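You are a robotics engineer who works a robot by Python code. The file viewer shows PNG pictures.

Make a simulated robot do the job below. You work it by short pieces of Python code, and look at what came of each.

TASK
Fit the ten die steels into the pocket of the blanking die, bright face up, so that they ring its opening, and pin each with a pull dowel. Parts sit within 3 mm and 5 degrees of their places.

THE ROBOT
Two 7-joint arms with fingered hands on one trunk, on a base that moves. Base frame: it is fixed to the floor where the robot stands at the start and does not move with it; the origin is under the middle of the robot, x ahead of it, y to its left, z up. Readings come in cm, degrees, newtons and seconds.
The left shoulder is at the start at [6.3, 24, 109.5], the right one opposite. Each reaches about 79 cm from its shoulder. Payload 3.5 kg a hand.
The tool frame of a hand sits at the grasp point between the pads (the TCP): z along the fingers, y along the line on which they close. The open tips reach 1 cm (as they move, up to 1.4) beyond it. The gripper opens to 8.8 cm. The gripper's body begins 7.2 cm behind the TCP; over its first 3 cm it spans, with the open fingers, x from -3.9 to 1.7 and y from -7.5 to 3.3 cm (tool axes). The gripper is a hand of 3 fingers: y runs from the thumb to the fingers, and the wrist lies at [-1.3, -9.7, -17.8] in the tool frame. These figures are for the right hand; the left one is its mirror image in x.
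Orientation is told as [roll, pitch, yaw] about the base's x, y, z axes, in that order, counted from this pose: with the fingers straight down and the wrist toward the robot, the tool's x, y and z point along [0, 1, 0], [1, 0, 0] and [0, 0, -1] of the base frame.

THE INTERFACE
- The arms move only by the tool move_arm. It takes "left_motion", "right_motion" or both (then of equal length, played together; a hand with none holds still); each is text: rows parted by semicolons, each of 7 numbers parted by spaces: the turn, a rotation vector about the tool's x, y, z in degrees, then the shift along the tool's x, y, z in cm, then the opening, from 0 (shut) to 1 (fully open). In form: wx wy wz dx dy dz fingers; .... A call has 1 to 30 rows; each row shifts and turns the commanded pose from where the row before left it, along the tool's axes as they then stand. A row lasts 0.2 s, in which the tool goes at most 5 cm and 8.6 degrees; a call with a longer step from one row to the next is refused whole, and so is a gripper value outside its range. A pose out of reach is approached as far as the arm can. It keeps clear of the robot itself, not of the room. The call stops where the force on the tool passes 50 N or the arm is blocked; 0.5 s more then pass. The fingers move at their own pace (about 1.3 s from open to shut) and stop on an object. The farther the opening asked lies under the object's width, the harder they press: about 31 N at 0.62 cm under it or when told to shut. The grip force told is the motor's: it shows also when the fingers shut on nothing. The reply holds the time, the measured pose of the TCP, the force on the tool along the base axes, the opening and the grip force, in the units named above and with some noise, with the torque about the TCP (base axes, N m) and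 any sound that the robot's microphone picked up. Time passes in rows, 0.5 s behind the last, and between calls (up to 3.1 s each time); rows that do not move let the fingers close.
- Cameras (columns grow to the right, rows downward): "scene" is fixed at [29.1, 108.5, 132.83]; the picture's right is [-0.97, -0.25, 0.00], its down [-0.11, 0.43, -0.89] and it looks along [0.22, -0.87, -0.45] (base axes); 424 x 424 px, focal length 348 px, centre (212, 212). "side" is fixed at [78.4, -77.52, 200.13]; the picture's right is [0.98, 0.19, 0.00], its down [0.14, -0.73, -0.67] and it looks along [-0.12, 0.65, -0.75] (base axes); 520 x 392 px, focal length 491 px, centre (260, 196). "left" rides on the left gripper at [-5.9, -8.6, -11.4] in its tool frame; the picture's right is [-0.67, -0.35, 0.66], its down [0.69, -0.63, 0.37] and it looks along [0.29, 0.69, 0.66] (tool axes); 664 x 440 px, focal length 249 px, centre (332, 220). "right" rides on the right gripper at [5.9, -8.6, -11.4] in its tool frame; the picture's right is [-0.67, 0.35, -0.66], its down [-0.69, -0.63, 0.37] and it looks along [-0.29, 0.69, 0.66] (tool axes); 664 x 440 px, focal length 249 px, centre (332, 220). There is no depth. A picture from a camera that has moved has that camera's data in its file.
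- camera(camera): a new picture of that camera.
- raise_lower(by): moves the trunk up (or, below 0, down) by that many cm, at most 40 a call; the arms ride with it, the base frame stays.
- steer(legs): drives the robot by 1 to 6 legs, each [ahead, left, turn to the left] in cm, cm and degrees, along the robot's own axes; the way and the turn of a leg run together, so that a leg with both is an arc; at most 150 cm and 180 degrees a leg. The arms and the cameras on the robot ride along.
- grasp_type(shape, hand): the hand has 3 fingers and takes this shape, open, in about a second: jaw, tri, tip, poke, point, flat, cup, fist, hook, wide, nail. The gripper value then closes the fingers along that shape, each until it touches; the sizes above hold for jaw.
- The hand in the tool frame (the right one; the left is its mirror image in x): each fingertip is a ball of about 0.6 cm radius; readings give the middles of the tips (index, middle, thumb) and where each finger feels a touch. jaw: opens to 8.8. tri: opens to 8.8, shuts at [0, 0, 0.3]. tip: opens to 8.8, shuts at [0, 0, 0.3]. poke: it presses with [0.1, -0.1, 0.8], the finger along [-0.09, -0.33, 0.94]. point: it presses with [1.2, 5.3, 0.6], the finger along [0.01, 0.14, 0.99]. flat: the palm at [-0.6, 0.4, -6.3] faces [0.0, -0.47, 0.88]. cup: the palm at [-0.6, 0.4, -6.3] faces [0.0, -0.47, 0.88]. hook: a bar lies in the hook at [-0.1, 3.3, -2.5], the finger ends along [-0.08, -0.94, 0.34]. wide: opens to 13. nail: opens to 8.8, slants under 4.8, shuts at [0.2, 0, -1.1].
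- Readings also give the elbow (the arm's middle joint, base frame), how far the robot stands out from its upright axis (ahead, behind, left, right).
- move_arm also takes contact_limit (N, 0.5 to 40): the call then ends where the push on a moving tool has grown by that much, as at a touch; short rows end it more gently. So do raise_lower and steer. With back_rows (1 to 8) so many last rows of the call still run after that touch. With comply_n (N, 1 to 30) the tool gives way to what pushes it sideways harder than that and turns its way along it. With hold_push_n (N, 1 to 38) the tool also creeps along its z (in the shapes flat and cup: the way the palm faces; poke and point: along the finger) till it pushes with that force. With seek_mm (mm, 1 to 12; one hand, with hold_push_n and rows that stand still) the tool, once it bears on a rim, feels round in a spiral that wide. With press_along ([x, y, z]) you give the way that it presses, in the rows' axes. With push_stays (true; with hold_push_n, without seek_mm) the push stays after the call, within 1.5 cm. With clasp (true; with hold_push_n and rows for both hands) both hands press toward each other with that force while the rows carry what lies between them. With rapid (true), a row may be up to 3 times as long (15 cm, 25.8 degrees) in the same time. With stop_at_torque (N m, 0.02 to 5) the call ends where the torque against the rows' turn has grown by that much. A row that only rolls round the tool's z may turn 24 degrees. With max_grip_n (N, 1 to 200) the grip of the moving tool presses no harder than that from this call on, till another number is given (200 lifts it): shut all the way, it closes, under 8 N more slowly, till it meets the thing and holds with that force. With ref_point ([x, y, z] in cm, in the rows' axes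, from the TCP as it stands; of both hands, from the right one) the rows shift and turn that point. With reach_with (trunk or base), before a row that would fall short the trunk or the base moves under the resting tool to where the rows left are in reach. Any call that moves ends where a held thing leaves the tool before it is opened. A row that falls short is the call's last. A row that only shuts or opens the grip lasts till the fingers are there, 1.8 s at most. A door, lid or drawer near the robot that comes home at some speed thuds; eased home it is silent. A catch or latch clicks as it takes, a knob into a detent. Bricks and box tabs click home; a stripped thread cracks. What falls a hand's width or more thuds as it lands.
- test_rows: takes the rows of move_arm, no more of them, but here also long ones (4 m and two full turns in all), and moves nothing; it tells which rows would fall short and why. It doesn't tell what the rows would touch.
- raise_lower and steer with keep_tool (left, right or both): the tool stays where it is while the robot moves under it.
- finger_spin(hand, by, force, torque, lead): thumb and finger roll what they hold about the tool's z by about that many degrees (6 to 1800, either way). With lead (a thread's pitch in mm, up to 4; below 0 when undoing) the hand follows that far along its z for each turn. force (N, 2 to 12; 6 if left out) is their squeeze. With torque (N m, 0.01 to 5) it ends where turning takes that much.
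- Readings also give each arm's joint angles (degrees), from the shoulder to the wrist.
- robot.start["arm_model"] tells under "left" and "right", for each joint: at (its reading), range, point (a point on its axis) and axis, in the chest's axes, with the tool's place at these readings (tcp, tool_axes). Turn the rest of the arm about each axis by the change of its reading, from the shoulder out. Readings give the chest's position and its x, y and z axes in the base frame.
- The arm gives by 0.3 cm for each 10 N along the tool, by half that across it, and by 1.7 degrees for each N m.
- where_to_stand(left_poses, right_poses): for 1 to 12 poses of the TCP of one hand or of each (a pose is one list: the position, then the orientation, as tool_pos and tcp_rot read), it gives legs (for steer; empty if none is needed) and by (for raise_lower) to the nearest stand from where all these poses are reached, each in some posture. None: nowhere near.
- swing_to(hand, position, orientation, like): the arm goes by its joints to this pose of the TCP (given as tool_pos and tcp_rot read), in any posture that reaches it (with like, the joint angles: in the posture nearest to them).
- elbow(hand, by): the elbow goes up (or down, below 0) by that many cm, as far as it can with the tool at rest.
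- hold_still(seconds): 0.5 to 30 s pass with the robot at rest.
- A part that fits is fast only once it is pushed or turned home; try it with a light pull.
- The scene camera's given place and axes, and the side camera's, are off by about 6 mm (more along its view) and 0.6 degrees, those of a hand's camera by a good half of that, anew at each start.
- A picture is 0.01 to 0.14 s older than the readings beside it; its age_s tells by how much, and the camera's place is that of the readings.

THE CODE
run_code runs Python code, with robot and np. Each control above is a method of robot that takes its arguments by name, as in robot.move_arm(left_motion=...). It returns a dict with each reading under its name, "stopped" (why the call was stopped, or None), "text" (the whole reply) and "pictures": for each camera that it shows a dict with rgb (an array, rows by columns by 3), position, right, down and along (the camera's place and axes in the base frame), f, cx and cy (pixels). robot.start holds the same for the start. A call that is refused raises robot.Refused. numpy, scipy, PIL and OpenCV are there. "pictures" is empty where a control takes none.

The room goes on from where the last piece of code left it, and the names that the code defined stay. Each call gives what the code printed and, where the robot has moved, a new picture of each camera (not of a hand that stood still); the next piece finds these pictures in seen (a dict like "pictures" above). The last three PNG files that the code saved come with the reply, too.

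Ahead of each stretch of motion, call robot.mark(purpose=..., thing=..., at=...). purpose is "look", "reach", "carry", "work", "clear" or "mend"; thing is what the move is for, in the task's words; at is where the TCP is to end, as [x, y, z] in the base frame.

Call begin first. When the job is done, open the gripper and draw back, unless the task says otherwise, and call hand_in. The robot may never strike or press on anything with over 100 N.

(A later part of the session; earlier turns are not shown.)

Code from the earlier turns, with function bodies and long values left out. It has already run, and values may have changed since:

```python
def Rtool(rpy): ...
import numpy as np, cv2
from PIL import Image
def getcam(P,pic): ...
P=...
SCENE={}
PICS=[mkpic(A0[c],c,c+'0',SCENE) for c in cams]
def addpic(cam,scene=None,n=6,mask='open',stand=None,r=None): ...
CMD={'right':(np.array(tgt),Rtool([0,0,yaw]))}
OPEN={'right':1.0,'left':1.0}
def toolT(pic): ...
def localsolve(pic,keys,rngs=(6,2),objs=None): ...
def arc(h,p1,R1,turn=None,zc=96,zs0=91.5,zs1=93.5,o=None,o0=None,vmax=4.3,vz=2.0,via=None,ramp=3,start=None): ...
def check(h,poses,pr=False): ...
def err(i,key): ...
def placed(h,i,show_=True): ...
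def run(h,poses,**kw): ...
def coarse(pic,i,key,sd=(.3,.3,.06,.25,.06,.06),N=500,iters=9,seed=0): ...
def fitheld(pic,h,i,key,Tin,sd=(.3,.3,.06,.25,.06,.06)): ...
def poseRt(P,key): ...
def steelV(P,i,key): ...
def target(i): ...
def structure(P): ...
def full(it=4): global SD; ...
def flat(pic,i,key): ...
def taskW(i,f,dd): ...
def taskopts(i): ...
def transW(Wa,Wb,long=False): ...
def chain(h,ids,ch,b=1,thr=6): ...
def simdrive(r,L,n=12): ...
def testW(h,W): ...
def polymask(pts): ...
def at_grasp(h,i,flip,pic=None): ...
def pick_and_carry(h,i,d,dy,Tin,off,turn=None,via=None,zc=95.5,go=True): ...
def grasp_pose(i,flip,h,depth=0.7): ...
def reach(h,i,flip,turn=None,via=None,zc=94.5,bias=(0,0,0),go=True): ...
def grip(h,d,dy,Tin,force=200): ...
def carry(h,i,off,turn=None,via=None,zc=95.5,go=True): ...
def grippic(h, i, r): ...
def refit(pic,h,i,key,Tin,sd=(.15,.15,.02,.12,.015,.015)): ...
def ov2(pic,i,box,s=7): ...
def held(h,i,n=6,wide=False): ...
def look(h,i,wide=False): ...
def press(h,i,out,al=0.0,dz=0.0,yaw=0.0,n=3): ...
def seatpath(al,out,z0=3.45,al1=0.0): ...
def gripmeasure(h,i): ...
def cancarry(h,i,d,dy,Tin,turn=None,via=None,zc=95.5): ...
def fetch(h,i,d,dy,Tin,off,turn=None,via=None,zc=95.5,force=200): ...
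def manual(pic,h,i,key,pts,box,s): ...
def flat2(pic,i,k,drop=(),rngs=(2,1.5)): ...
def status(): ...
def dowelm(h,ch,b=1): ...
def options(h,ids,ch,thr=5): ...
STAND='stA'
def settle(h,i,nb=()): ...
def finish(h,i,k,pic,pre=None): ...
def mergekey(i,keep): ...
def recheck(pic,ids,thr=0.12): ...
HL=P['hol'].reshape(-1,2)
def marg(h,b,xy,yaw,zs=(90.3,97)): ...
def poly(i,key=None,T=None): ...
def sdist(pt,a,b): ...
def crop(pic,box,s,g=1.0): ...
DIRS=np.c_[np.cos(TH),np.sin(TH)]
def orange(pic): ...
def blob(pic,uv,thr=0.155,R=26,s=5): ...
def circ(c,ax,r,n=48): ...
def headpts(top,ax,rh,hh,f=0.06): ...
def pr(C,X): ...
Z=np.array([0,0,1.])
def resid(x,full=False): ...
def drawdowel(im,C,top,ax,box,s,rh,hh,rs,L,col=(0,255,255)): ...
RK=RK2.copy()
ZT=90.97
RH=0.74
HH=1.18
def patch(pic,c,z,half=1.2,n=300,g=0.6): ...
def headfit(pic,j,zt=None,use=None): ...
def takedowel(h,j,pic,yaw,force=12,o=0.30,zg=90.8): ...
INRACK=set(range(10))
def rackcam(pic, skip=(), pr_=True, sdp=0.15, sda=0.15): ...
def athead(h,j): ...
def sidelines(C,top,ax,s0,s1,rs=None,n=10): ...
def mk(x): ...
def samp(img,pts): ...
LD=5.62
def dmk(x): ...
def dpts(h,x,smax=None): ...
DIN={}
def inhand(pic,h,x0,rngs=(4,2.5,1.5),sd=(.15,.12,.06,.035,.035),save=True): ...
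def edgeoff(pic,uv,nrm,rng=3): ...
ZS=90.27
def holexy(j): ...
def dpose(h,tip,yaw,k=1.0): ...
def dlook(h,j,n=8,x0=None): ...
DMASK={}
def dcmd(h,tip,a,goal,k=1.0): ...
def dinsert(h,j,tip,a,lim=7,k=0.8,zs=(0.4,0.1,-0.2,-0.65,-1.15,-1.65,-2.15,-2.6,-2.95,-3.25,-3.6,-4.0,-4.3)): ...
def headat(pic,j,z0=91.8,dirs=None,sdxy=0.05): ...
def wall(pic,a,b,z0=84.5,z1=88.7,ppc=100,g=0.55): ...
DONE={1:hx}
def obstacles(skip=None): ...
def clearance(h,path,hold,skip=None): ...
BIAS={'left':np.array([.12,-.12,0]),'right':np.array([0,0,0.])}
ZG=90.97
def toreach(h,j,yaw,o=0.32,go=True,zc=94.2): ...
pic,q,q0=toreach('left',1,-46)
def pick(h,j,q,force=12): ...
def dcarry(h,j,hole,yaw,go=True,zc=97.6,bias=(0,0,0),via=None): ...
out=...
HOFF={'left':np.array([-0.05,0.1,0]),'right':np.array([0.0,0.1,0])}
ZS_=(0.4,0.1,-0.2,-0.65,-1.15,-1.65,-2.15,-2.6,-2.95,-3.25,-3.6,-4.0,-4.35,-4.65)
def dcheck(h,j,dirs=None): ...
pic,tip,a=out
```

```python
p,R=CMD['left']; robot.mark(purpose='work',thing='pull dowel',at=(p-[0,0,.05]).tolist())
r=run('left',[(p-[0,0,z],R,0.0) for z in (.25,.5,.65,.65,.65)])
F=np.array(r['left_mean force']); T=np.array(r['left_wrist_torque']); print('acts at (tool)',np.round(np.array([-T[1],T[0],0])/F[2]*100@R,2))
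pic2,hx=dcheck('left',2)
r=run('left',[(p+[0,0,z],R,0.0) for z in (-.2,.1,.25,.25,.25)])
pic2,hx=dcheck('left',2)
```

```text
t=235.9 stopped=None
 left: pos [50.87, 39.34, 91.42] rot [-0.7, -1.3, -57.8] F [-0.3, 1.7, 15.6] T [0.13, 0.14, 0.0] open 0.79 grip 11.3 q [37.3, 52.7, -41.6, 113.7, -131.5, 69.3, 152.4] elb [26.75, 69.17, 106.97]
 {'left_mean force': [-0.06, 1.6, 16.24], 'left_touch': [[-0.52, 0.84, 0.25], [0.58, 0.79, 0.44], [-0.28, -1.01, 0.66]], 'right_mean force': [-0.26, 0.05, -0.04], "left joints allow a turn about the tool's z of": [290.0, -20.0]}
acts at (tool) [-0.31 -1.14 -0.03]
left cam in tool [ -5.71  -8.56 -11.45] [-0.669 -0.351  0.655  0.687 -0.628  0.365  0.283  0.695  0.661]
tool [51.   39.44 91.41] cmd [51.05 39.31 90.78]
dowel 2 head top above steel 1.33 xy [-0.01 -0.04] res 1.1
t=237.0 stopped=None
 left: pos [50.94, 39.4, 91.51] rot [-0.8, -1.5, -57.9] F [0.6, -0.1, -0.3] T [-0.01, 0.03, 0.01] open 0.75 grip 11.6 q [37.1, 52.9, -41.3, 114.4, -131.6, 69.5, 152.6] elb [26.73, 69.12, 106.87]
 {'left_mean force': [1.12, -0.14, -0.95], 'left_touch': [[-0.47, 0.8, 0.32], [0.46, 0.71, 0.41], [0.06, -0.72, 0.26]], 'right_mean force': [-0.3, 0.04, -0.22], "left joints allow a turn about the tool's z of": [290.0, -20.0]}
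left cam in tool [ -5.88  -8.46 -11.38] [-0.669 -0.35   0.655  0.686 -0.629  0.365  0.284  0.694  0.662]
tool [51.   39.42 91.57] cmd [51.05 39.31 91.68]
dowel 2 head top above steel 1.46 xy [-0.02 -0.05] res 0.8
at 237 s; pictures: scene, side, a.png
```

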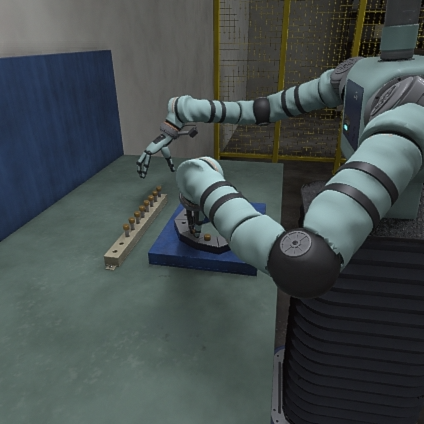

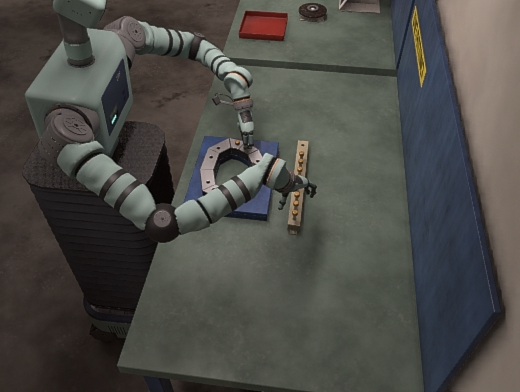

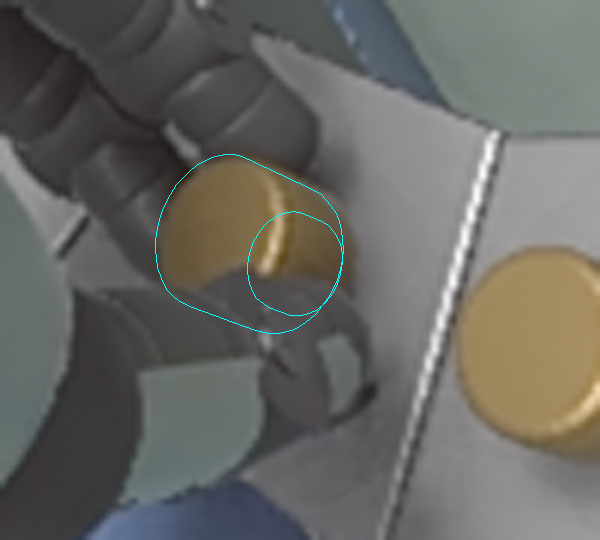

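```python
def letgo(h,j,dz=0.0,o=0.28):
    p,R=CMD[h]; robot.mark(purpose='clear',thing='pull dowel',at=(p+[0,0,dz]).tolist())
    r=run(h,([(p+[0,0,dz],R,0.0)] if abs(dz)>.05 else [])+[(p+[0,0,dz],R,o)]); pic,hx=dcheck(h,j,dirs=DIRS[:,1]<0.3); DONE[j]=hx if hx is not None else np.r_[holexy(j),91.5]; return hx
hx=letgo('left',2,dz=-0.15)
print(headat(PICS[-1],1))
if hx[2]-ZS<1.38:
    ZG=91.07; BIAS['left']=np.array([.05,-.08,0]); pic,q,q0=toreach('left',2,-46)
```

```text
t=238.5 stopped=None
 left: pos [50.86, 39.31, 91.46] rot [-0.9, -1.5, -57.9] F [0.3, 0.6, 0.3] T [0.01, 0.0, -0.03] open 2.28 grip 0.0 q [37.0, 52.9, -41.3, 114.3, -131.6, 69.4, 152.6] elb [26.19, 68.95, 107.06]
 {"left joints allow a turn about the tool's z of": [290.0, -20.0]}
left cam in tool [ -5.86  -8.47 -11.43] [-0.669 -0.349  0.656  0.686 -0.63   0.364  0.286  0.694  0.661]
tool [50.96 39.42 91.51] cmd [51.05 39.31 91.53]
dowel 2 head top above steel 1.25 xy [-0.03 -0.08] res 1.6
dowel 1 head top above steel 1.2 xy [0.15 0.  ] res 0.8
[47.88257848 40.42035105 91.47152762]
clearance {'p3': np.float64(0.64), 'p4': np.float64(0.54), 'h2': np.float64(0.45)}
11 rows: every row is in reach
t=241.2 stopped=None
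 left: pos [69.32, 39.59, 91.15] rot [0.2, -0.1, -46.2] F [0.3, -1.0, 0.2] T [0.0, 0.0, -0.01] open 2.65 grip 0.2 q [58.1, 33.5, -43.2, 66.9, -128.4, 67.9, 141.3] elb [36.88, 59.21, 109.13]
 {"left joints allow a turn about the tool's z of": [40.0, -20.0]}
left cam in tool [ -5.96  -8.43 -11.51] [-0.672 -0.347  0.654  0.683 -0.63   0.368  0.284  0.694  0.661]
pic [-0.04  0.15 -0.03] -> [ 0.01  0.12 -0.01] [-0.03  0.01 -0.03] [(4, np.float64(0.9)), (5, np.float64(0.7)), (6, np.float64(0.8)), (7, np.float64(1.0)), (8, np.float64(0.6))] tool [69.37 39.52 91.23]
head 3 [-0.   -0.02] res 0.8
head top in tool [ 0.04 -0.07  0.26] by rack [ 0.05 -0.08  0.26]
cmd-vis [-0.    0.12 -0.16]
at 241 s; pictures: scene, left, side, a.png
```

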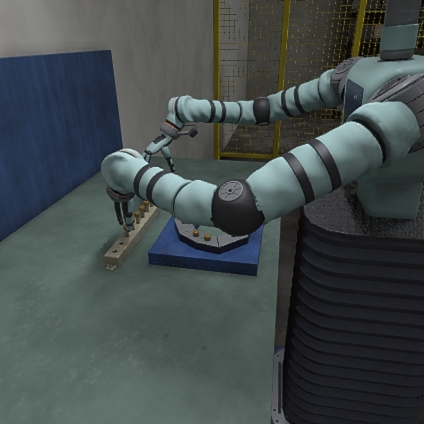

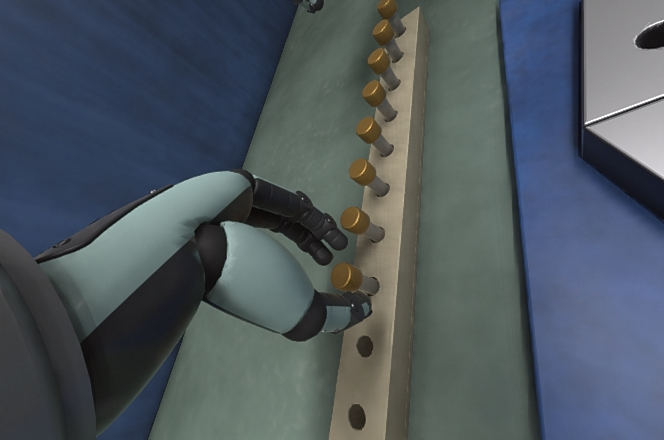

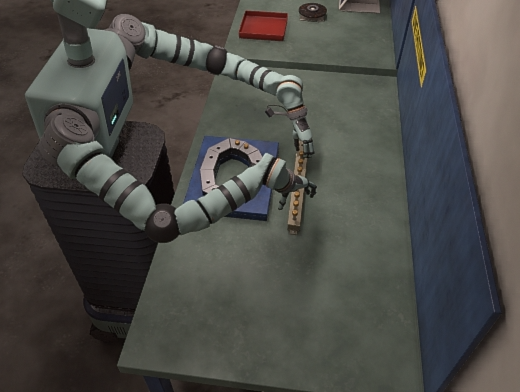

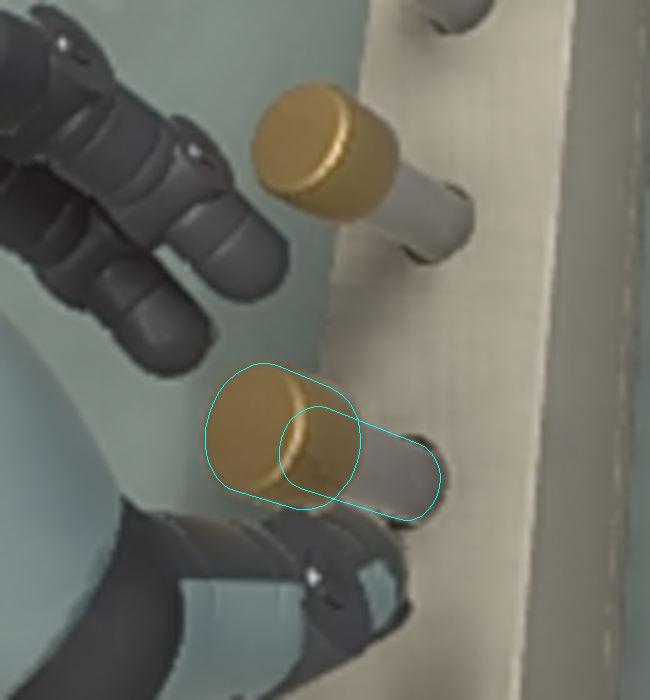

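```python
ZTOOL=0.03
def pick(h,j,q,force=12):
    p,R=CMD[h]; e=q-HOFF[h]; e[2]=q[2]-ZTOOL
    if (np.abs(e)<[.1,.17,.07]).all(): e[:]=0
    pc=p+R@e
    robot.mark(purpose='reach',thing='pull dowel',at=pc.tolist()); print('correct',np.round(e,2))
    r=run(h,([(pc,R,OPEN[h])] if e.any() else [])+[(pc,R,0.0)],max_grip_n=force); ft=np.array(r[h+'_fingertips']); print(ft.tolist())
    DIN[h]=np.r_[q[:2]-e[:2],q[2]-e[2],0,0]; t=r.get(h+'_touch',[None]*3)
    pic=addpic(h,stand=STAND,mask=DMASK[h],n=4); localsolve(pic,[],(6,2)); rackcam(pic,skip=(j,)); qq=(np.linalg.inv(toolT(pic))@np.r_[RK[j],ZT,1])[:3]; print('rack place in tool',np.round(qq,2)); DIN[h][2]=(DIN[h][2]+qq[2])/2
    good=all(x_ is not None for x_ in t) and abs(ft[0,1]-ft[1,1])<0.6 and DIN[h][2]<0.14
    if not good: print('UNEVEN HOLD')
    return good
if pick('left',2,q): out=dcarry('left',2,3,-50,bias=(.05,-.08,0))
```

```text
correct [ 0.09 -0.17  0.23]
t=242.8 stopped=None
 left: pos [69.35, 39.7, 90.98] rot [0.1, -0.1, -46.2] F [-0.6, 0.1, -0.2] T [0.01, -0.02, -0.01] open 0.77 grip 8.3 q [57.9, 33.4, -43.2, 66.4, -128.2, 67.6, 140.8] elb [36.95, 59.28, 108.92]
 {'left_touch': [[-0.59, 0.79, 0.27], [0.56, 0.62, 0.36], [-0.16, -0.64, 0.14]], "left joints allow a turn about the tool's z of": [40.0, -20.0]}
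[[-0.78, 1.12, 0.43], [0.77, 0.89, 0.28], [-0.08, -1.11, 0.2]]
left cam in tool [ -5.94  -8.48 -11.37] [-0.67  -0.348  0.656  0.686 -0.629  0.367  0.285  0.695  0.66 ]
pic [-0.04  0.14 -0.04] -> [ 0.03  0.11 -0.03] [-0.05  0.    0.02] [(4, np.float64(0.8)), (5, np.float64(0.7)), (6, np.float64(0.8)), (7, np.float64(0.9)), (8, np.float64(0.6))] tool [69.43 39.68 90.92]
rack place in tool [-0.11 -0.01 -0.05]
clearance {'p4': np.float64(0.89)}
11 rows: every row is in reach
t=245.4 stopped=None
 left: pos [55.78, 33.91, 96.36] rot [0.0, 0.1, -50.0] F [0.1, 0.4, 0.8] T [-0.01, 0.03, 0.0] open 0.7 grip 12.4 q [51.4, 44.1, -45.2, 109.0, -141.8, 79.3, 166.4] elb [33.41, 64.62, 108.79]
 {'left_touch': [[-0.59, 0.85, 0.3], [0.44, 0.66, 0.37], [-0.08, -0.66, 0.38]], "left joints allow a turn about the tool's z of": [360.0, -10.0]}
left cam in tool [ -5.94  -8.55 -11.49] [-0.672 -0.346  0.654  0.683 -0.631  0.368  0.286  0.694  0.661]
steel 1 now [0.09 0.03] 0.5 moved 0.02 n 4
in hand top [-0.22  0.11 -0.06] tip [-0.18 -0.05  5.56] tilt [-0.4  1.6] rms [0.66, 0.09, 0.27]
tip-hole [-0.35  0.08  0.65] axis [ 1.  -1.4] steel hole-floor hole [ 0.06 -0.08] pic [0.05 0.08 0.05] 52 cmd-vis [ 0.18 -0.14 -0.  ]
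at 245 s; pictures: scene, left, side, a.png
```

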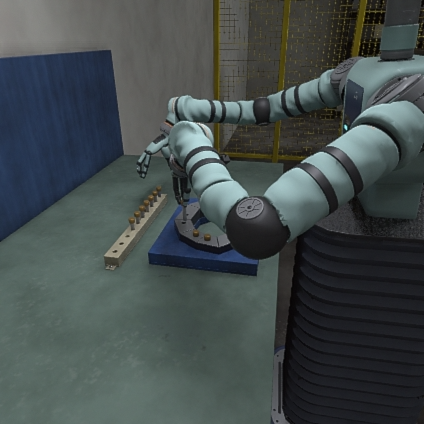

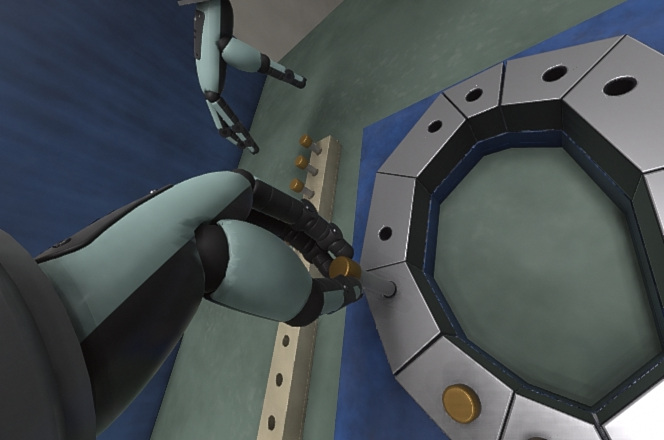

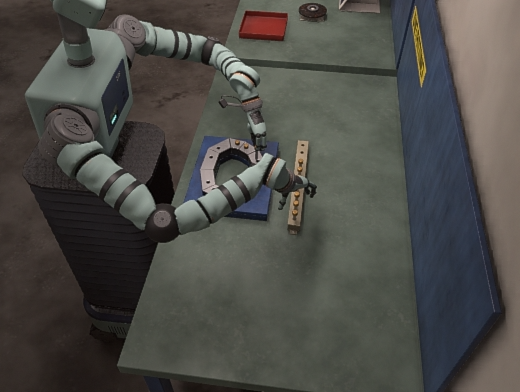

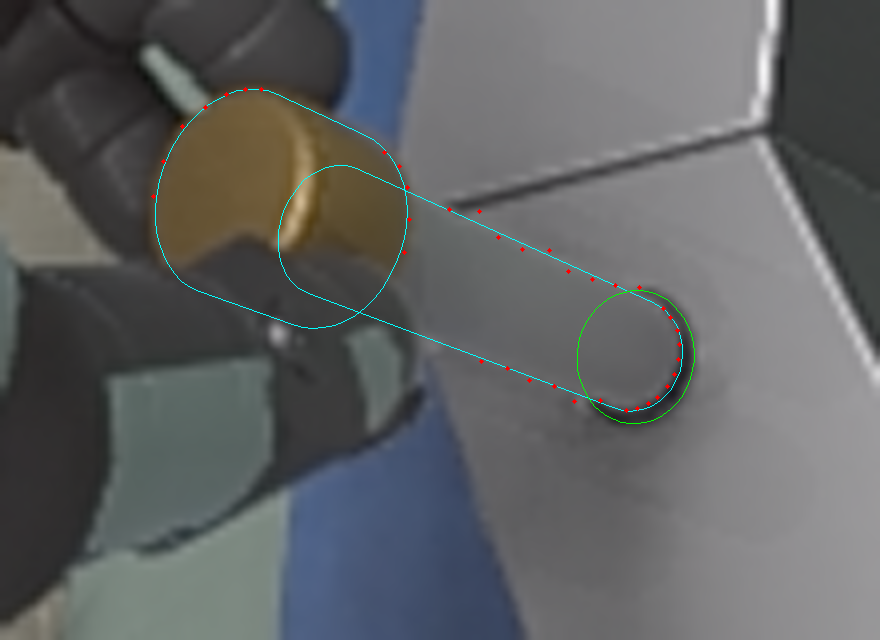

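```python
pic,tip,a=out
r=dinsert('left',3,tip,a,lim=22,zs=(0.4,0.1,-0.2,-0.65,-1.15,-1.65,-2.15,-2.6,-2.95,-3.25,-3.6,-4.0,-4.35,-4.65,-4.9,-4.9,-4.9))
def acts(r,h):
    F=np.array(r.get(h+'_mean force',r[h+'_ft_force'])); T=np.array(r[h+'_wrist_torque']); print('F',F,'acts at (tool)',np.round(np.array([-T[1],T[0],0])/F[2]*100@CMD[h][1],2))
acts(r,'left'); pic2,hx=dcheck('left',3)
```

```text
t=248.9 stopped=None
 left: pos [55.99, 33.85, 91.48] rot [-0.5, -1.3, -50.3] F [-0.3, 1.6, 11.3] T [0.04, 0.13, 0.0] open 0.69 grip 12.0 q [46.1, 41.6, -46.7, 104.4, -142.7, 71.6, 164.3] elb [31.99, 64.15, 105.99]
 {'left_mean force': [-0.84, 1.1, 10.96], 'left_touch': [[-0.62, 0.76, 0.3], [0.35, 0.7, 0.51], [-0.26, -1.04, 0.59]], 'right_mean force': [0.05, 0.12, -0.13], "left joints allow a turn about the tool's z of": [360.0, -10.0]}
F [-0.84  1.1  10.96] acts at (tool) [-0.67 -1.04 -0.02]
left cam in tool [ -5.87  -8.39 -11.35] [-0.669 -0.349  0.656  0.686 -0.63   0.364  0.286  0.693  0.661]
tool [56.1  33.98 91.43] cmd [56.22 33.9  90.93]
dowel 3 head top above steel 1.41 xy [-0.01 -0.03] res 0.8
at 249 s; pictures: scene, left, side, a.png
```

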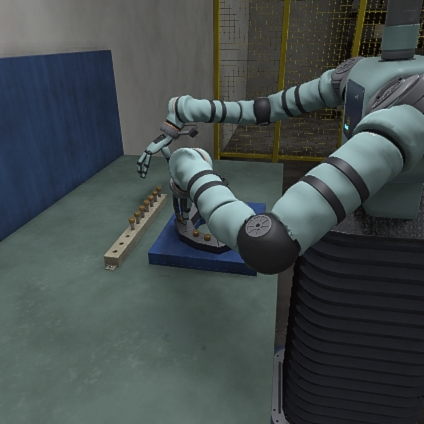

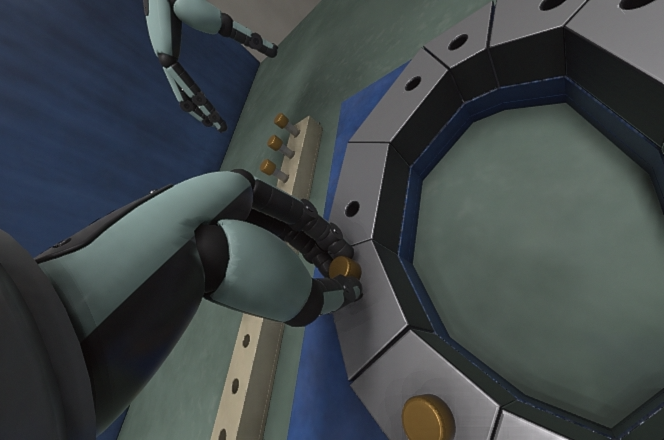

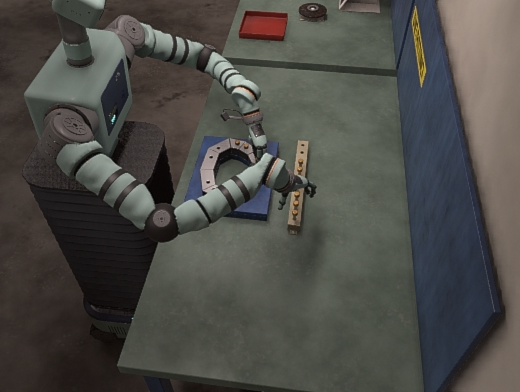

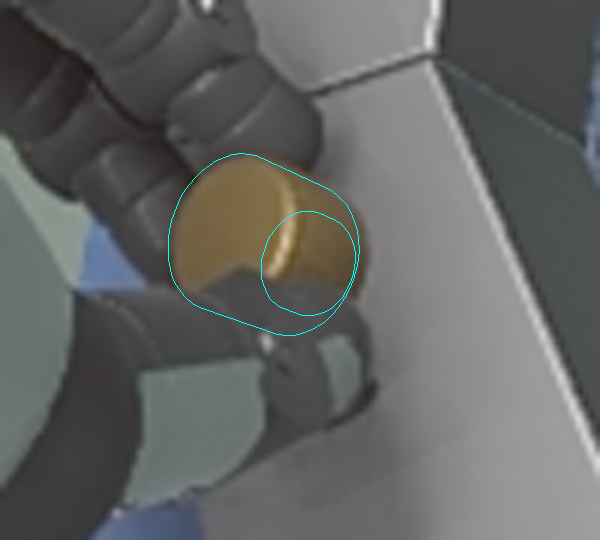

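```python
p,R=CMD['left']; pn=np.r_[p[:2]+[-0.06,0],91.5]; pu=np.r_[pn[:2],91.74]
robot.mark(purpose='work',thing='pull dowel',at=pu.tolist())
r=run('left',[(pn,R,0.0),(pn,R,0.22),(pu,R,0.22),(pu,R,0.0)],max_grip_n=16); pic2,hx=dcheck('left',3); print(r['left_fingertips'])
r=run('left',[(pu-[0,0,z],R,0.0) for z in (.3,.55,.75,.75,.75)]); acts(r,'left'); pic2,hx=dcheck('left',3); print(r['left_fingertips'])
```

```text
t=251.2 stopped=None
 left: pos [55.94, 33.8, 91.79] rot [-0.6, -1.3, -50.3] F [-0.4, 0.2, 0.1] T [0.04, 0.02, -0.01] open 0.85 grip 15.6 q [46.2, 41.9, -46.6, 105.3, -143.0, 72.1, 164.7] elb [31.71, 64.36, 106.03]
 {'left_touch': [[-0.53, 0.77, 0.28], [0.48, 0.7, 0.35], [-0.08, -0.55, 0.33]], "left joints allow a turn about the tool's z of": [360.0, -10.0]}
left cam in tool [ -5.85  -8.52 -11.31] [-0.669 -0.347  0.657  0.685 -0.631  0.364  0.288  0.693  0.661]
tool [56.   33.92 91.71] cmd [56.16 33.9  91.74]
dowel 3 head top above steel 1.41 xy [-0.01 -0.05] res 1.0
[[-0.65, 1.14, 0.31], [0.77, 1.04, 0.29], [0.02, -1.04, 0.22]]
t=252.3 stopped=None
 left: pos [56.12, 33.94, 91.49] rot [-0.3, -1.5, -50.2] F [-0.1, 0.2, 11.5] T [-0.06, -0.03, 0.0] open 0.84 grip 15.6 q [45.8, 41.7, -46.4, 104.8, -142.8, 71.4, 164.3] elb [31.63, 64.14, 106.06]
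 {'left_mean force': [0.18, -0.15, 11.63], 'left_touch': [[-0.63, 0.82, 0.25], [0.42, 0.68, 0.6], [-0.1, -0.7, 0.19]], 'right_mean force': [0.24, 0.25, -0.2], "left joints allow a turn about the tool's z of": [360.0, -10.0]}
F [ 0.18 -0.15 11.63] acts at (tool) [-0.13  0.56  0.01]
left cam in tool [ -6.1   -8.52 -11.48] [-0.669 -0.349  0.656  0.686 -0.63   0.365  0.286  0.694  0.661]
tool [56.03 33.98 91.55] cmd [56.16 33.9  90.99]
dowel 3 head top above steel 1.35 xy [-0.01 -0.03] res 0.9
[[-0.74, 0.97, 0.29], [0.72, 0.99, 0.32], [0.02, -1.04, 0.22]]
at 252 s; pictures: scene, side, a.png
```

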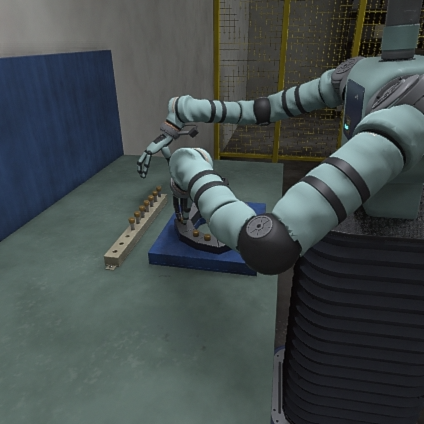

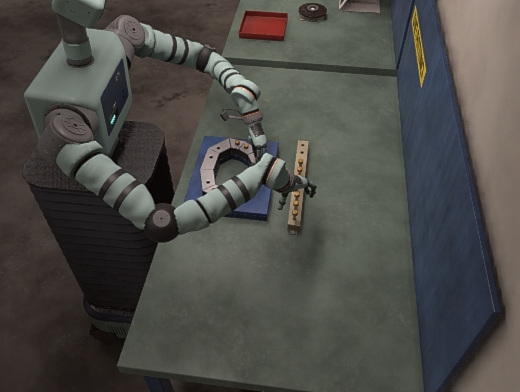

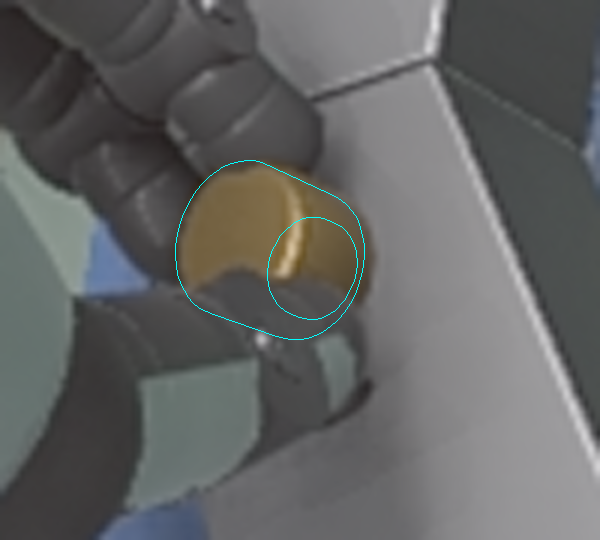

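```python
r=run('left',[(np.r_[pu[:2],z],R,0.0) for z in (91.4,91.75,91.95,91.95,91.95)]); pic2,hx=dcheck('left',3); print(r['left_fingertips'])
```

```text
t=253.4 stopped=None
 left: pos [56.01, 33.95, 91.85] rot [-0.3, -1.3, -50.2] F [0.5, -0.1, -0.6] T [-0.03, 0.01, -0.01] open 0.83 grip 15.8 q [46.2, 42.0, -46.3, 105.5, -143.0, 72.4, 164.6] elb [31.56, 64.28, 106.32]
 {'left_mean force': [0.89, -0.35, -1.06], 'left_touch': [[-0.56, 0.75, 0.27], [0.47, 0.62, 0.51], [-0.05, -0.7, 0.22]], 'right_mean force': [0.05, 0.09, -0.02], "left joints allow a turn about the tool's z of": [360.0, -10.0]}
left cam in tool [ -5.87  -8.49 -11.43] [-0.67  -0.351  0.654  0.686 -0.63   0.364  0.285  0.693  0.663]
tool [56.02 33.97 91.9 ] cmd [56.16 33.9  91.95]
dowel 3 head top above steel 1.57 xy [-0.01 -0.03] res 1.1
[[-0.74, 0.97, 0.29], [0.67, 0.95, 0.26], [0.02, -1.04, 0.22]]
at 253 s; pictures: scene, left, side, a.png
```

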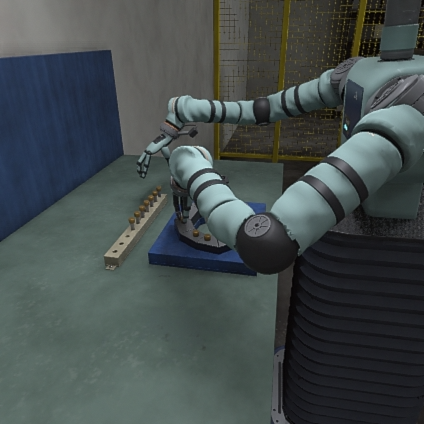

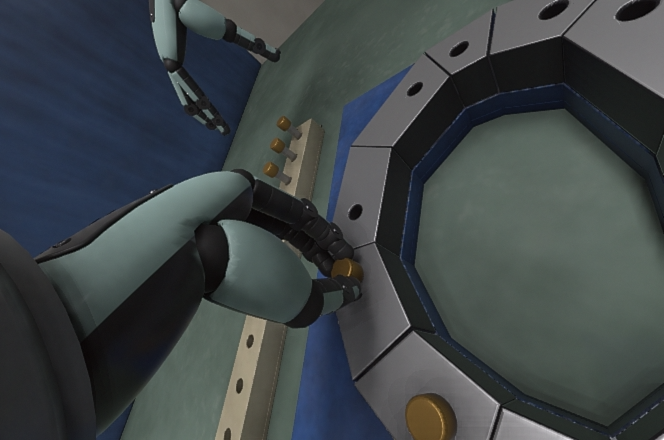

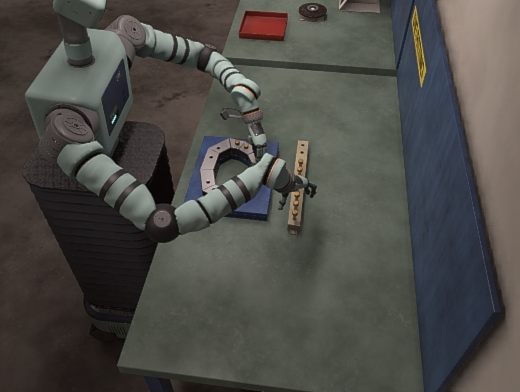

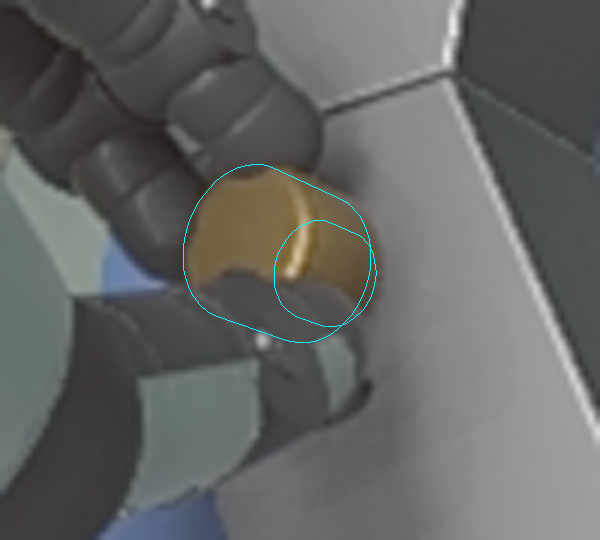

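```python
hx=letgo('left',3,dz=-0.35)
if hx[2]-ZS<1.4:
    ZG=90.9; ZTOOL=-0.07; BIAS['left']=np.array([.03,-.03,0]); pic,q,q0=toreach('left',3,-46)
```

```text
t=254.8 stopped=None
 left: pos [55.98, 33.97, 91.59] rot [-0.5, -1.1, -50.2] F [0.2, -0.6, -0.7] T [0.01, 0.02, 0.03] open 2.37 grip 0.1 q [46.0, 41.8, -46.4, 105.2, -143.0, 72.1, 164.5] elb [31.33, 64.06, 106.05]
 {"left joints allow a turn about the tool's z of": [360.0, -10.0]}
left cam in tool [ -6.08  -8.5  -11.43] [-0.67  -0.347  0.656  0.685 -0.629  0.367  0.285  0.696  0.66 ]
tool [56.01 33.96 91.65] cmd [56.16 33.9  91.6 ]
dowel 3 head top above steel 1.3 xy [-0.01 -0.05] res 1.2
clearance {'p4': np.float64(0.68), 'p5': np.float64(0.54), 'h3': np.float64(0.42)}
10 rows: every row is in reach
t=257.1 stopped=None
 left: pos [69.54, 36.09, 90.94] rot [-0.3, -0.2, -46.2] F [0.5, 0.2, 0.7] T [0.01, 0.04, -0.02] open 2.76 grip 0.0 q [59.9, 30.1, -45.4, 65.6, -130.1, 66.6, 145.2] elb [37.58, 57.33, 109.37]
 {"left joints allow a turn about the tool's z of": [40.0, -20.0]}
left cam in tool [ -6.03  -8.64 -11.39] [-0.67  -0.348  0.656  0.685 -0.63   0.366  0.286  0.694  0.661]
pic [0.04 0.13 0.01] -> [0.11 0.13 0.03] [-0.03  0.    0.  ] [(5, np.float64(0.7)), (6, np.float64(0.6)), (7, np.float64(0.7)), (8, np.float64(0.5)), (9, np.float64(0.8)), (10, np.float64(0.7))] tool [69.51 36.16 90.96]
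head 4 [-0.   -0.04] res 0.8
head top in tool [-0.1   0.14 -0.01] by rack [-0.07  0.11 -0.01]
cmd-vis [ 0.02 -0.05 -0.06]
at 257 s; pictures: scene, left, side, a.png
```

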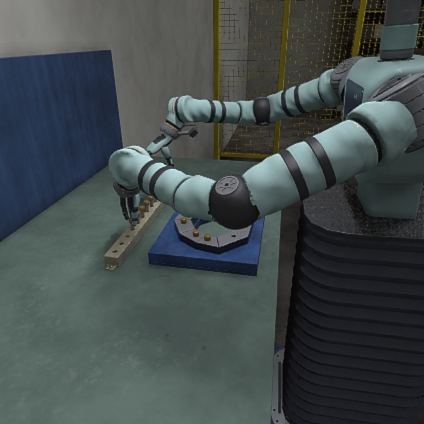

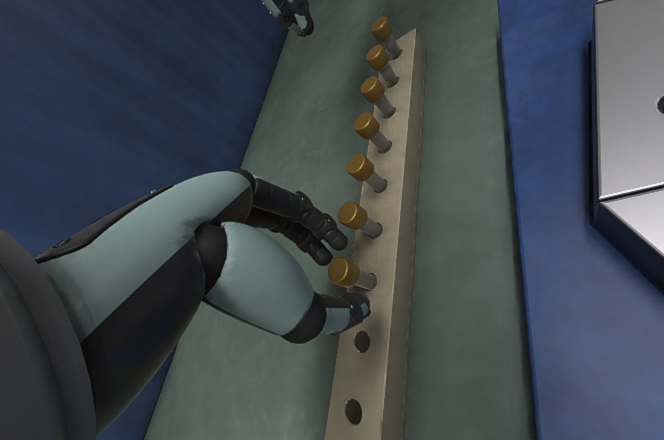

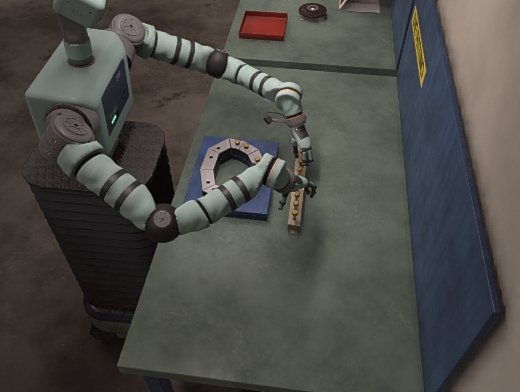

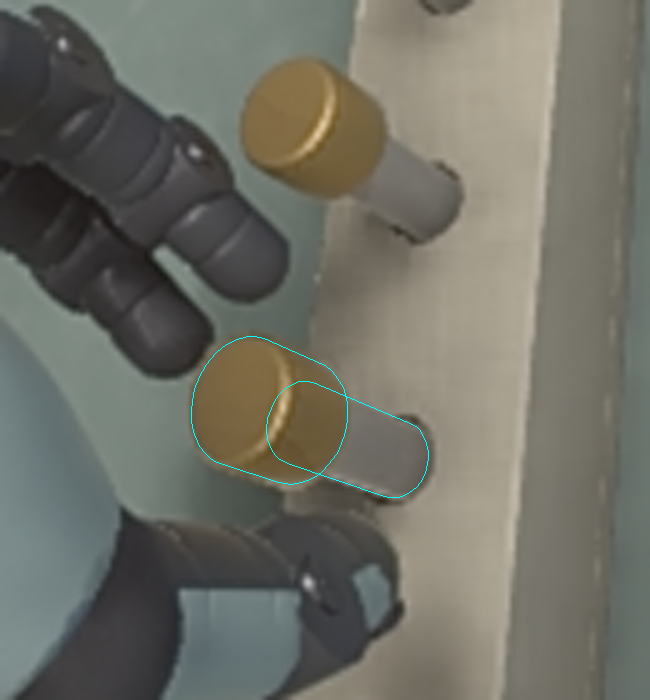

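```python
if pick('left',3,q): out=dcarry('left',3,4,-55,bias=(.12,-.1,0))
```

```text
correct [0. 0. 0.]
t=258.7 stopped=None
 left: pos [69.54, 36.09, 90.94] rot [-0.2, -0.2, -46.2] F [-0.3, 0.0, -0.4] T [-0.02, 0.03, -0.02] open 0.91 grip 11.7 q [59.8, 30.1, -45.4, 65.7, -130.1, 66.6, 145.3] elb [37.58, 57.33, 109.37]
 {'left_mean force': [0.1, -0.21, 0.07], 'left_touch': [[-0.47, 0.74, 0.31], [0.51, 0.69, 0.49], [0.0, -0.63, 0.21]], 'right_mean force': [0.14, -0.14, -0.15], "left joints allow a turn about the tool's z of": [40.0, -20.0]}
[[-0.78, 0.9, 0.31], [0.85, 0.96, 0.32], [-0.03, -1.1, 0.14]]
left cam in tool [ -6.02  -8.65 -11.39] [-0.671 -0.347  0.655  0.684 -0.63   0.367  0.285  0.694  0.661]
pic [0.04 0.14 0.01] -> [0.11 0.14 0.03] [-0.03  0.    0.  ] [(5, np.float64(0.7)), (6, np.float64(0.7)), (7, np.float64(0.8)), (8, np.float64(0.7)), (9, np.float64(0.6)), (10, np.float64(0.7))] tool [69.51 36.17 90.96]
rack place in tool [-0.07  0.12 -0.01]
clearance {'p5': np.float64(0.82)}
11 rows: every row is in reach
t=261.2 stopped=None
 left: pos [56.74, 29.29, 96.55] rot [-0.2, 0.1, -55.2] F [0.1, -0.4, -0.3] T [-0.01, 0.03, 0.02] open 0.87 grip 12.3 q [56.6, 37.7, -49.1, 102.8, -140.1, 78.3, 163.4] elb [35.9, 61.07, 109.05]
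 {'left_touch': [[-0.63, 0.63, 0.29], [0.6, 0.75, 0.46], [0.11, -0.7, 0.19]], "left joints allow a turn about the tool's z of": [360.0, -10.0]}
left cam in tool [ -5.9   -8.66 -11.23] [-0.67  -0.35   0.655  0.687 -0.628  0.366  0.283  0.695  0.661]
steel 7 now [-3.16  0.09] -0.9 moved 3.2 n 3
in hand top [-0.1   0.04 -0.04] tip [-0.04 -0.03  5.58] tilt [-0.6  0.7] rms [0.45, 0.14, 0.44]
tip-hole [-0.28 -3.15  0.61] axis [ 0.2 -0.9] steel hole-floor hole [0.3  3.15] pic [0.09 0.05 0.08] 37 cmd-vis [0.08 0.02 0.02]
at 261 s; pictures: scene, left, side, a.png
```

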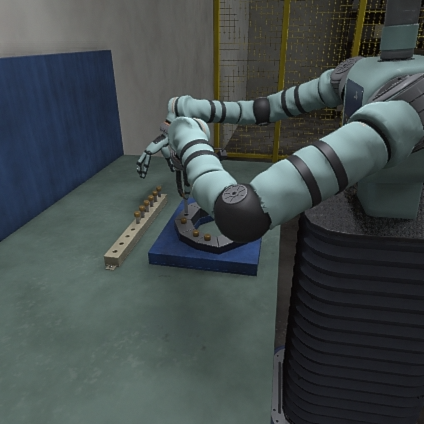

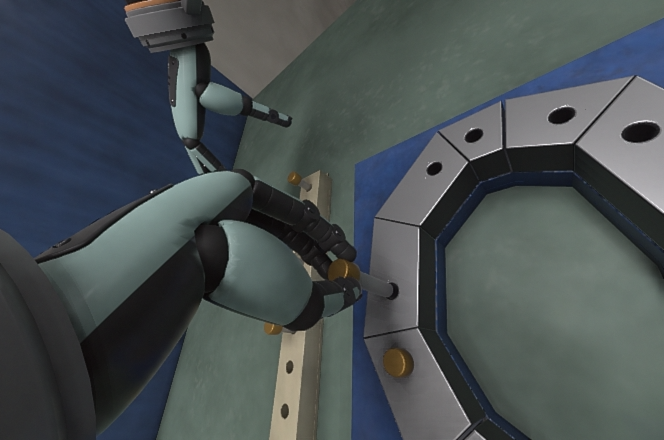

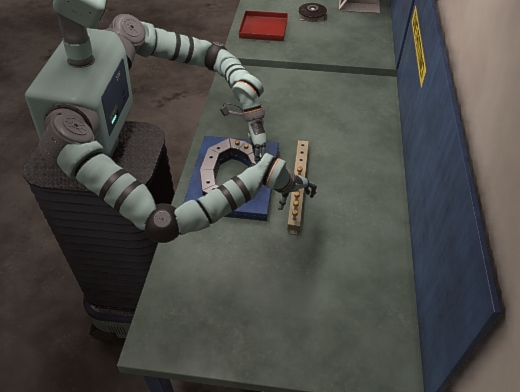

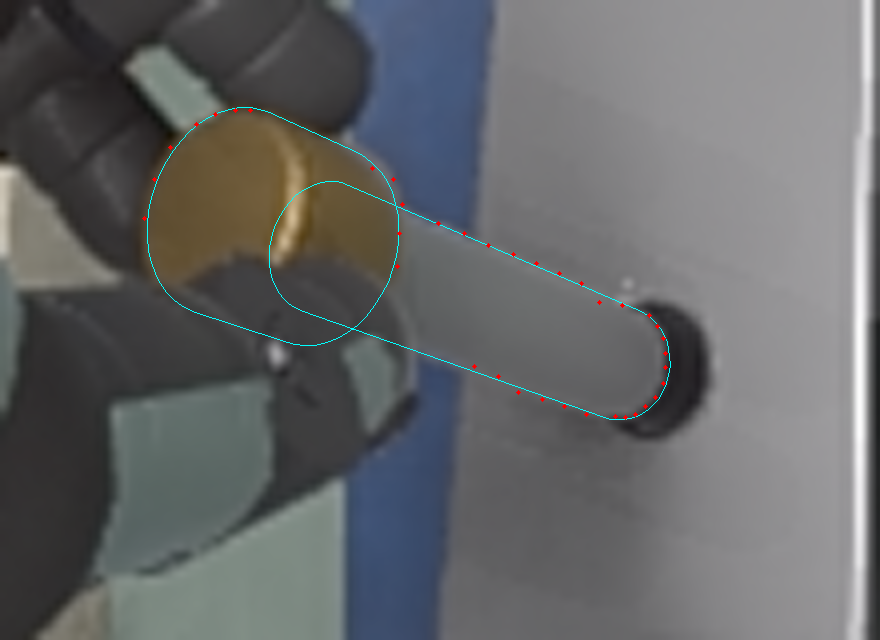

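```python
SCENE[7]=PICS[-2]['scene'][7]; PICS[-1]['scene'][7]=SCENE[7]; print(SCENE)
def dlook(h,j,n=8,pic=None):
    pic=pic or addpic(h,stand=STAND,mask=DMASK[h],n=n); localsolve(pic,[],(5,2))
    x,im=inhand(pic,h,DIN[h].copy(),save=False); top,ax=dmk(x); Tt=toolT(pic); tip=(Tt@np.r_[top-ax*LD,1])[:3]; a=Tt[:3,:3]@ax
    box=np.array((310,245,420,325) if h=='left' else (244,245,354,325)); C=getcam(P,pic)
    cv2.polylines(im,[((pr(C,circ(np.r_[holexy(j),ZS],Z,.6))-box[:2])*8).astype(np.int32)],True,(0,255,0),1); Image.fromarray(im).save('a.png')
    print('tip-hole',np.round(tip-np.r_[holexy(j),ZS],2),'axis',np.round(np.degrees(a[:2]),1),'steel hole-floor hole',np.round(holexy(j)-HL[j-1],2),'pic',np.round(P['pic_'+pic['id']][:3],2),len(pic['M']),'cmd-vis',np.round(CMD[h][0]-Tt[:3,3],2))
    return pic,tip,a
out=dlook('left',4,pic=PICS[-1])
```

```text
{1: 'F1_64', 2: 'F2_69', 3: 'F3', 4: 'F4', 5: 'F5_right52', 6: 'F6', 7: 'F7_57', 8: 'F8', 9: 'F9_52', 10: 'F10_76'}
in hand top [-0.11  0.02 -0.08] tip [-0.05 -0.04  5.54] tilt [-0.7  0.6] rms [0.46, 0.15, 0.42]
tip-hole [-0.05  0.05  0.65] axis [ 0.1 -0.8] steel hole-floor hole [ 0.04 -0.05] pic [0.08 0.06 0.08] 37 cmd-vis [0.09 0.02 0.02]
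at 261 s; pictures: a.png
```

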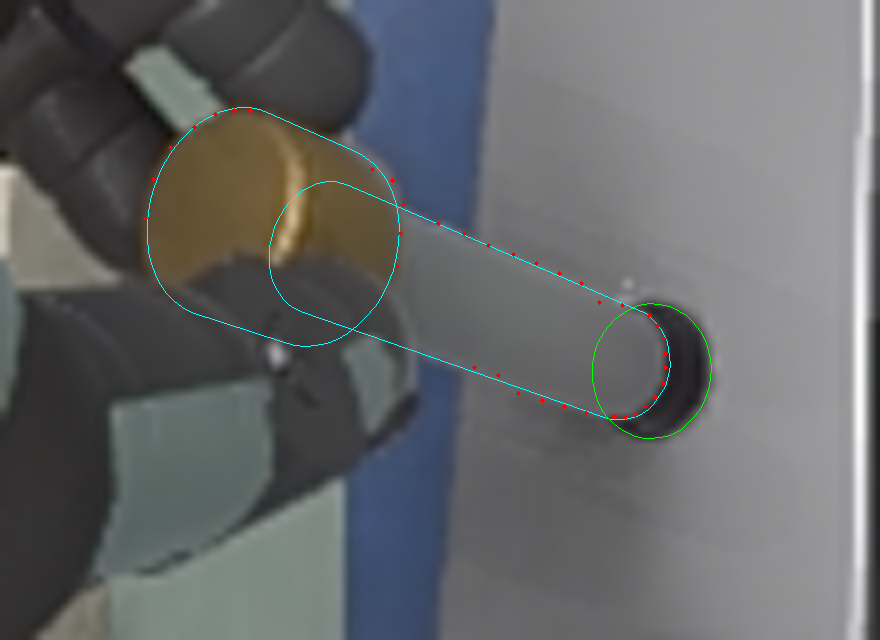

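```python
ZS_=(0.35,0.05,-0.3,-0.75,-1.25,-1.75,-2.25,-2.7,-3.05,-3.4,-3.8,-4.15,-4.36)
def putin(h,j,out):
    pic,tip,a=out; r=dinsert(h,j,tip,a,lim=8,zs=ZS_); depth=ZS-(tip[2]+r[h+'_tool_pos'][2]-pic['tool'][0][2]); print('depth',round(depth,2))
    if depth<3.9: print('NOT IN'); return None
    return letgo(h,j)
hx=putin('left',4,out)
for y_ in (-60,-75):
  for pt in [(52,60,104),(56,60,102),(50,62,102)]:
    print(pt,y_,round(marg('left',1,pt[:2],y_,(pt[2],))))
```

```text
t=264.1 stopped=None
 left: pos [56.73, 29.43, 91.3] rot [-0.3, -0.3, -55.3] F [0.7, -1.9, 0.8] T [0.0, -0.02, 0.0] open 0.91 grip 11.7 q [51.2, 35.5, -50.2, 99.3, -142.0, 72.5, 161.6] elb [34.46, 60.48, 106.26]
 {'left_touch': [[-0.54, 0.71, 0.33], [0.56, 0.71, 0.64], [-0.01, -0.74, 0.17]], "left joints allow a turn about the tool's z of": [360.0, -10.0]}
depth 4.6
t=265.3 stopped=None
 left: pos [56.63, 29.53, 91.49] rot [-0.3, -0.3, -55.3] F [1.0, 0.1, -0.1] T [0.02, -0.01, 0.02] open 2.59 grip 0.0 q [51.1, 35.5, -50.3, 99.3, -142.0, 72.5, 161.6] elb [34.33, 60.77, 106.59]
 {'left_mean force': [0.36, -1.06, 0.79], 'right_mean force': [0.27, -0.04, -0.01], "left joints allow a turn about the tool's z of": [360.0, -10.0]}
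left cam in tool [ -5.89  -8.49 -11.21] [-0.671 -0.348  0.655  0.685 -0.629  0.367  0.285  0.695  0.661]
tool [56.72 29.52 91.37] cmd [56.85 29.45 91.47]
dowel 4 head top above steel 1.35 xy [-0.02 -0.03] res 1.1
(52, 60, 104) -60 45
(56, 60, 102) -60 55
(50, 62, 102) -60 44
(52, 60, 104) -75 52
(56, 60, 102) -75 62
(50, 62, 102) -75 51
at 265 s; pictures: scene, left, side, a.png
```

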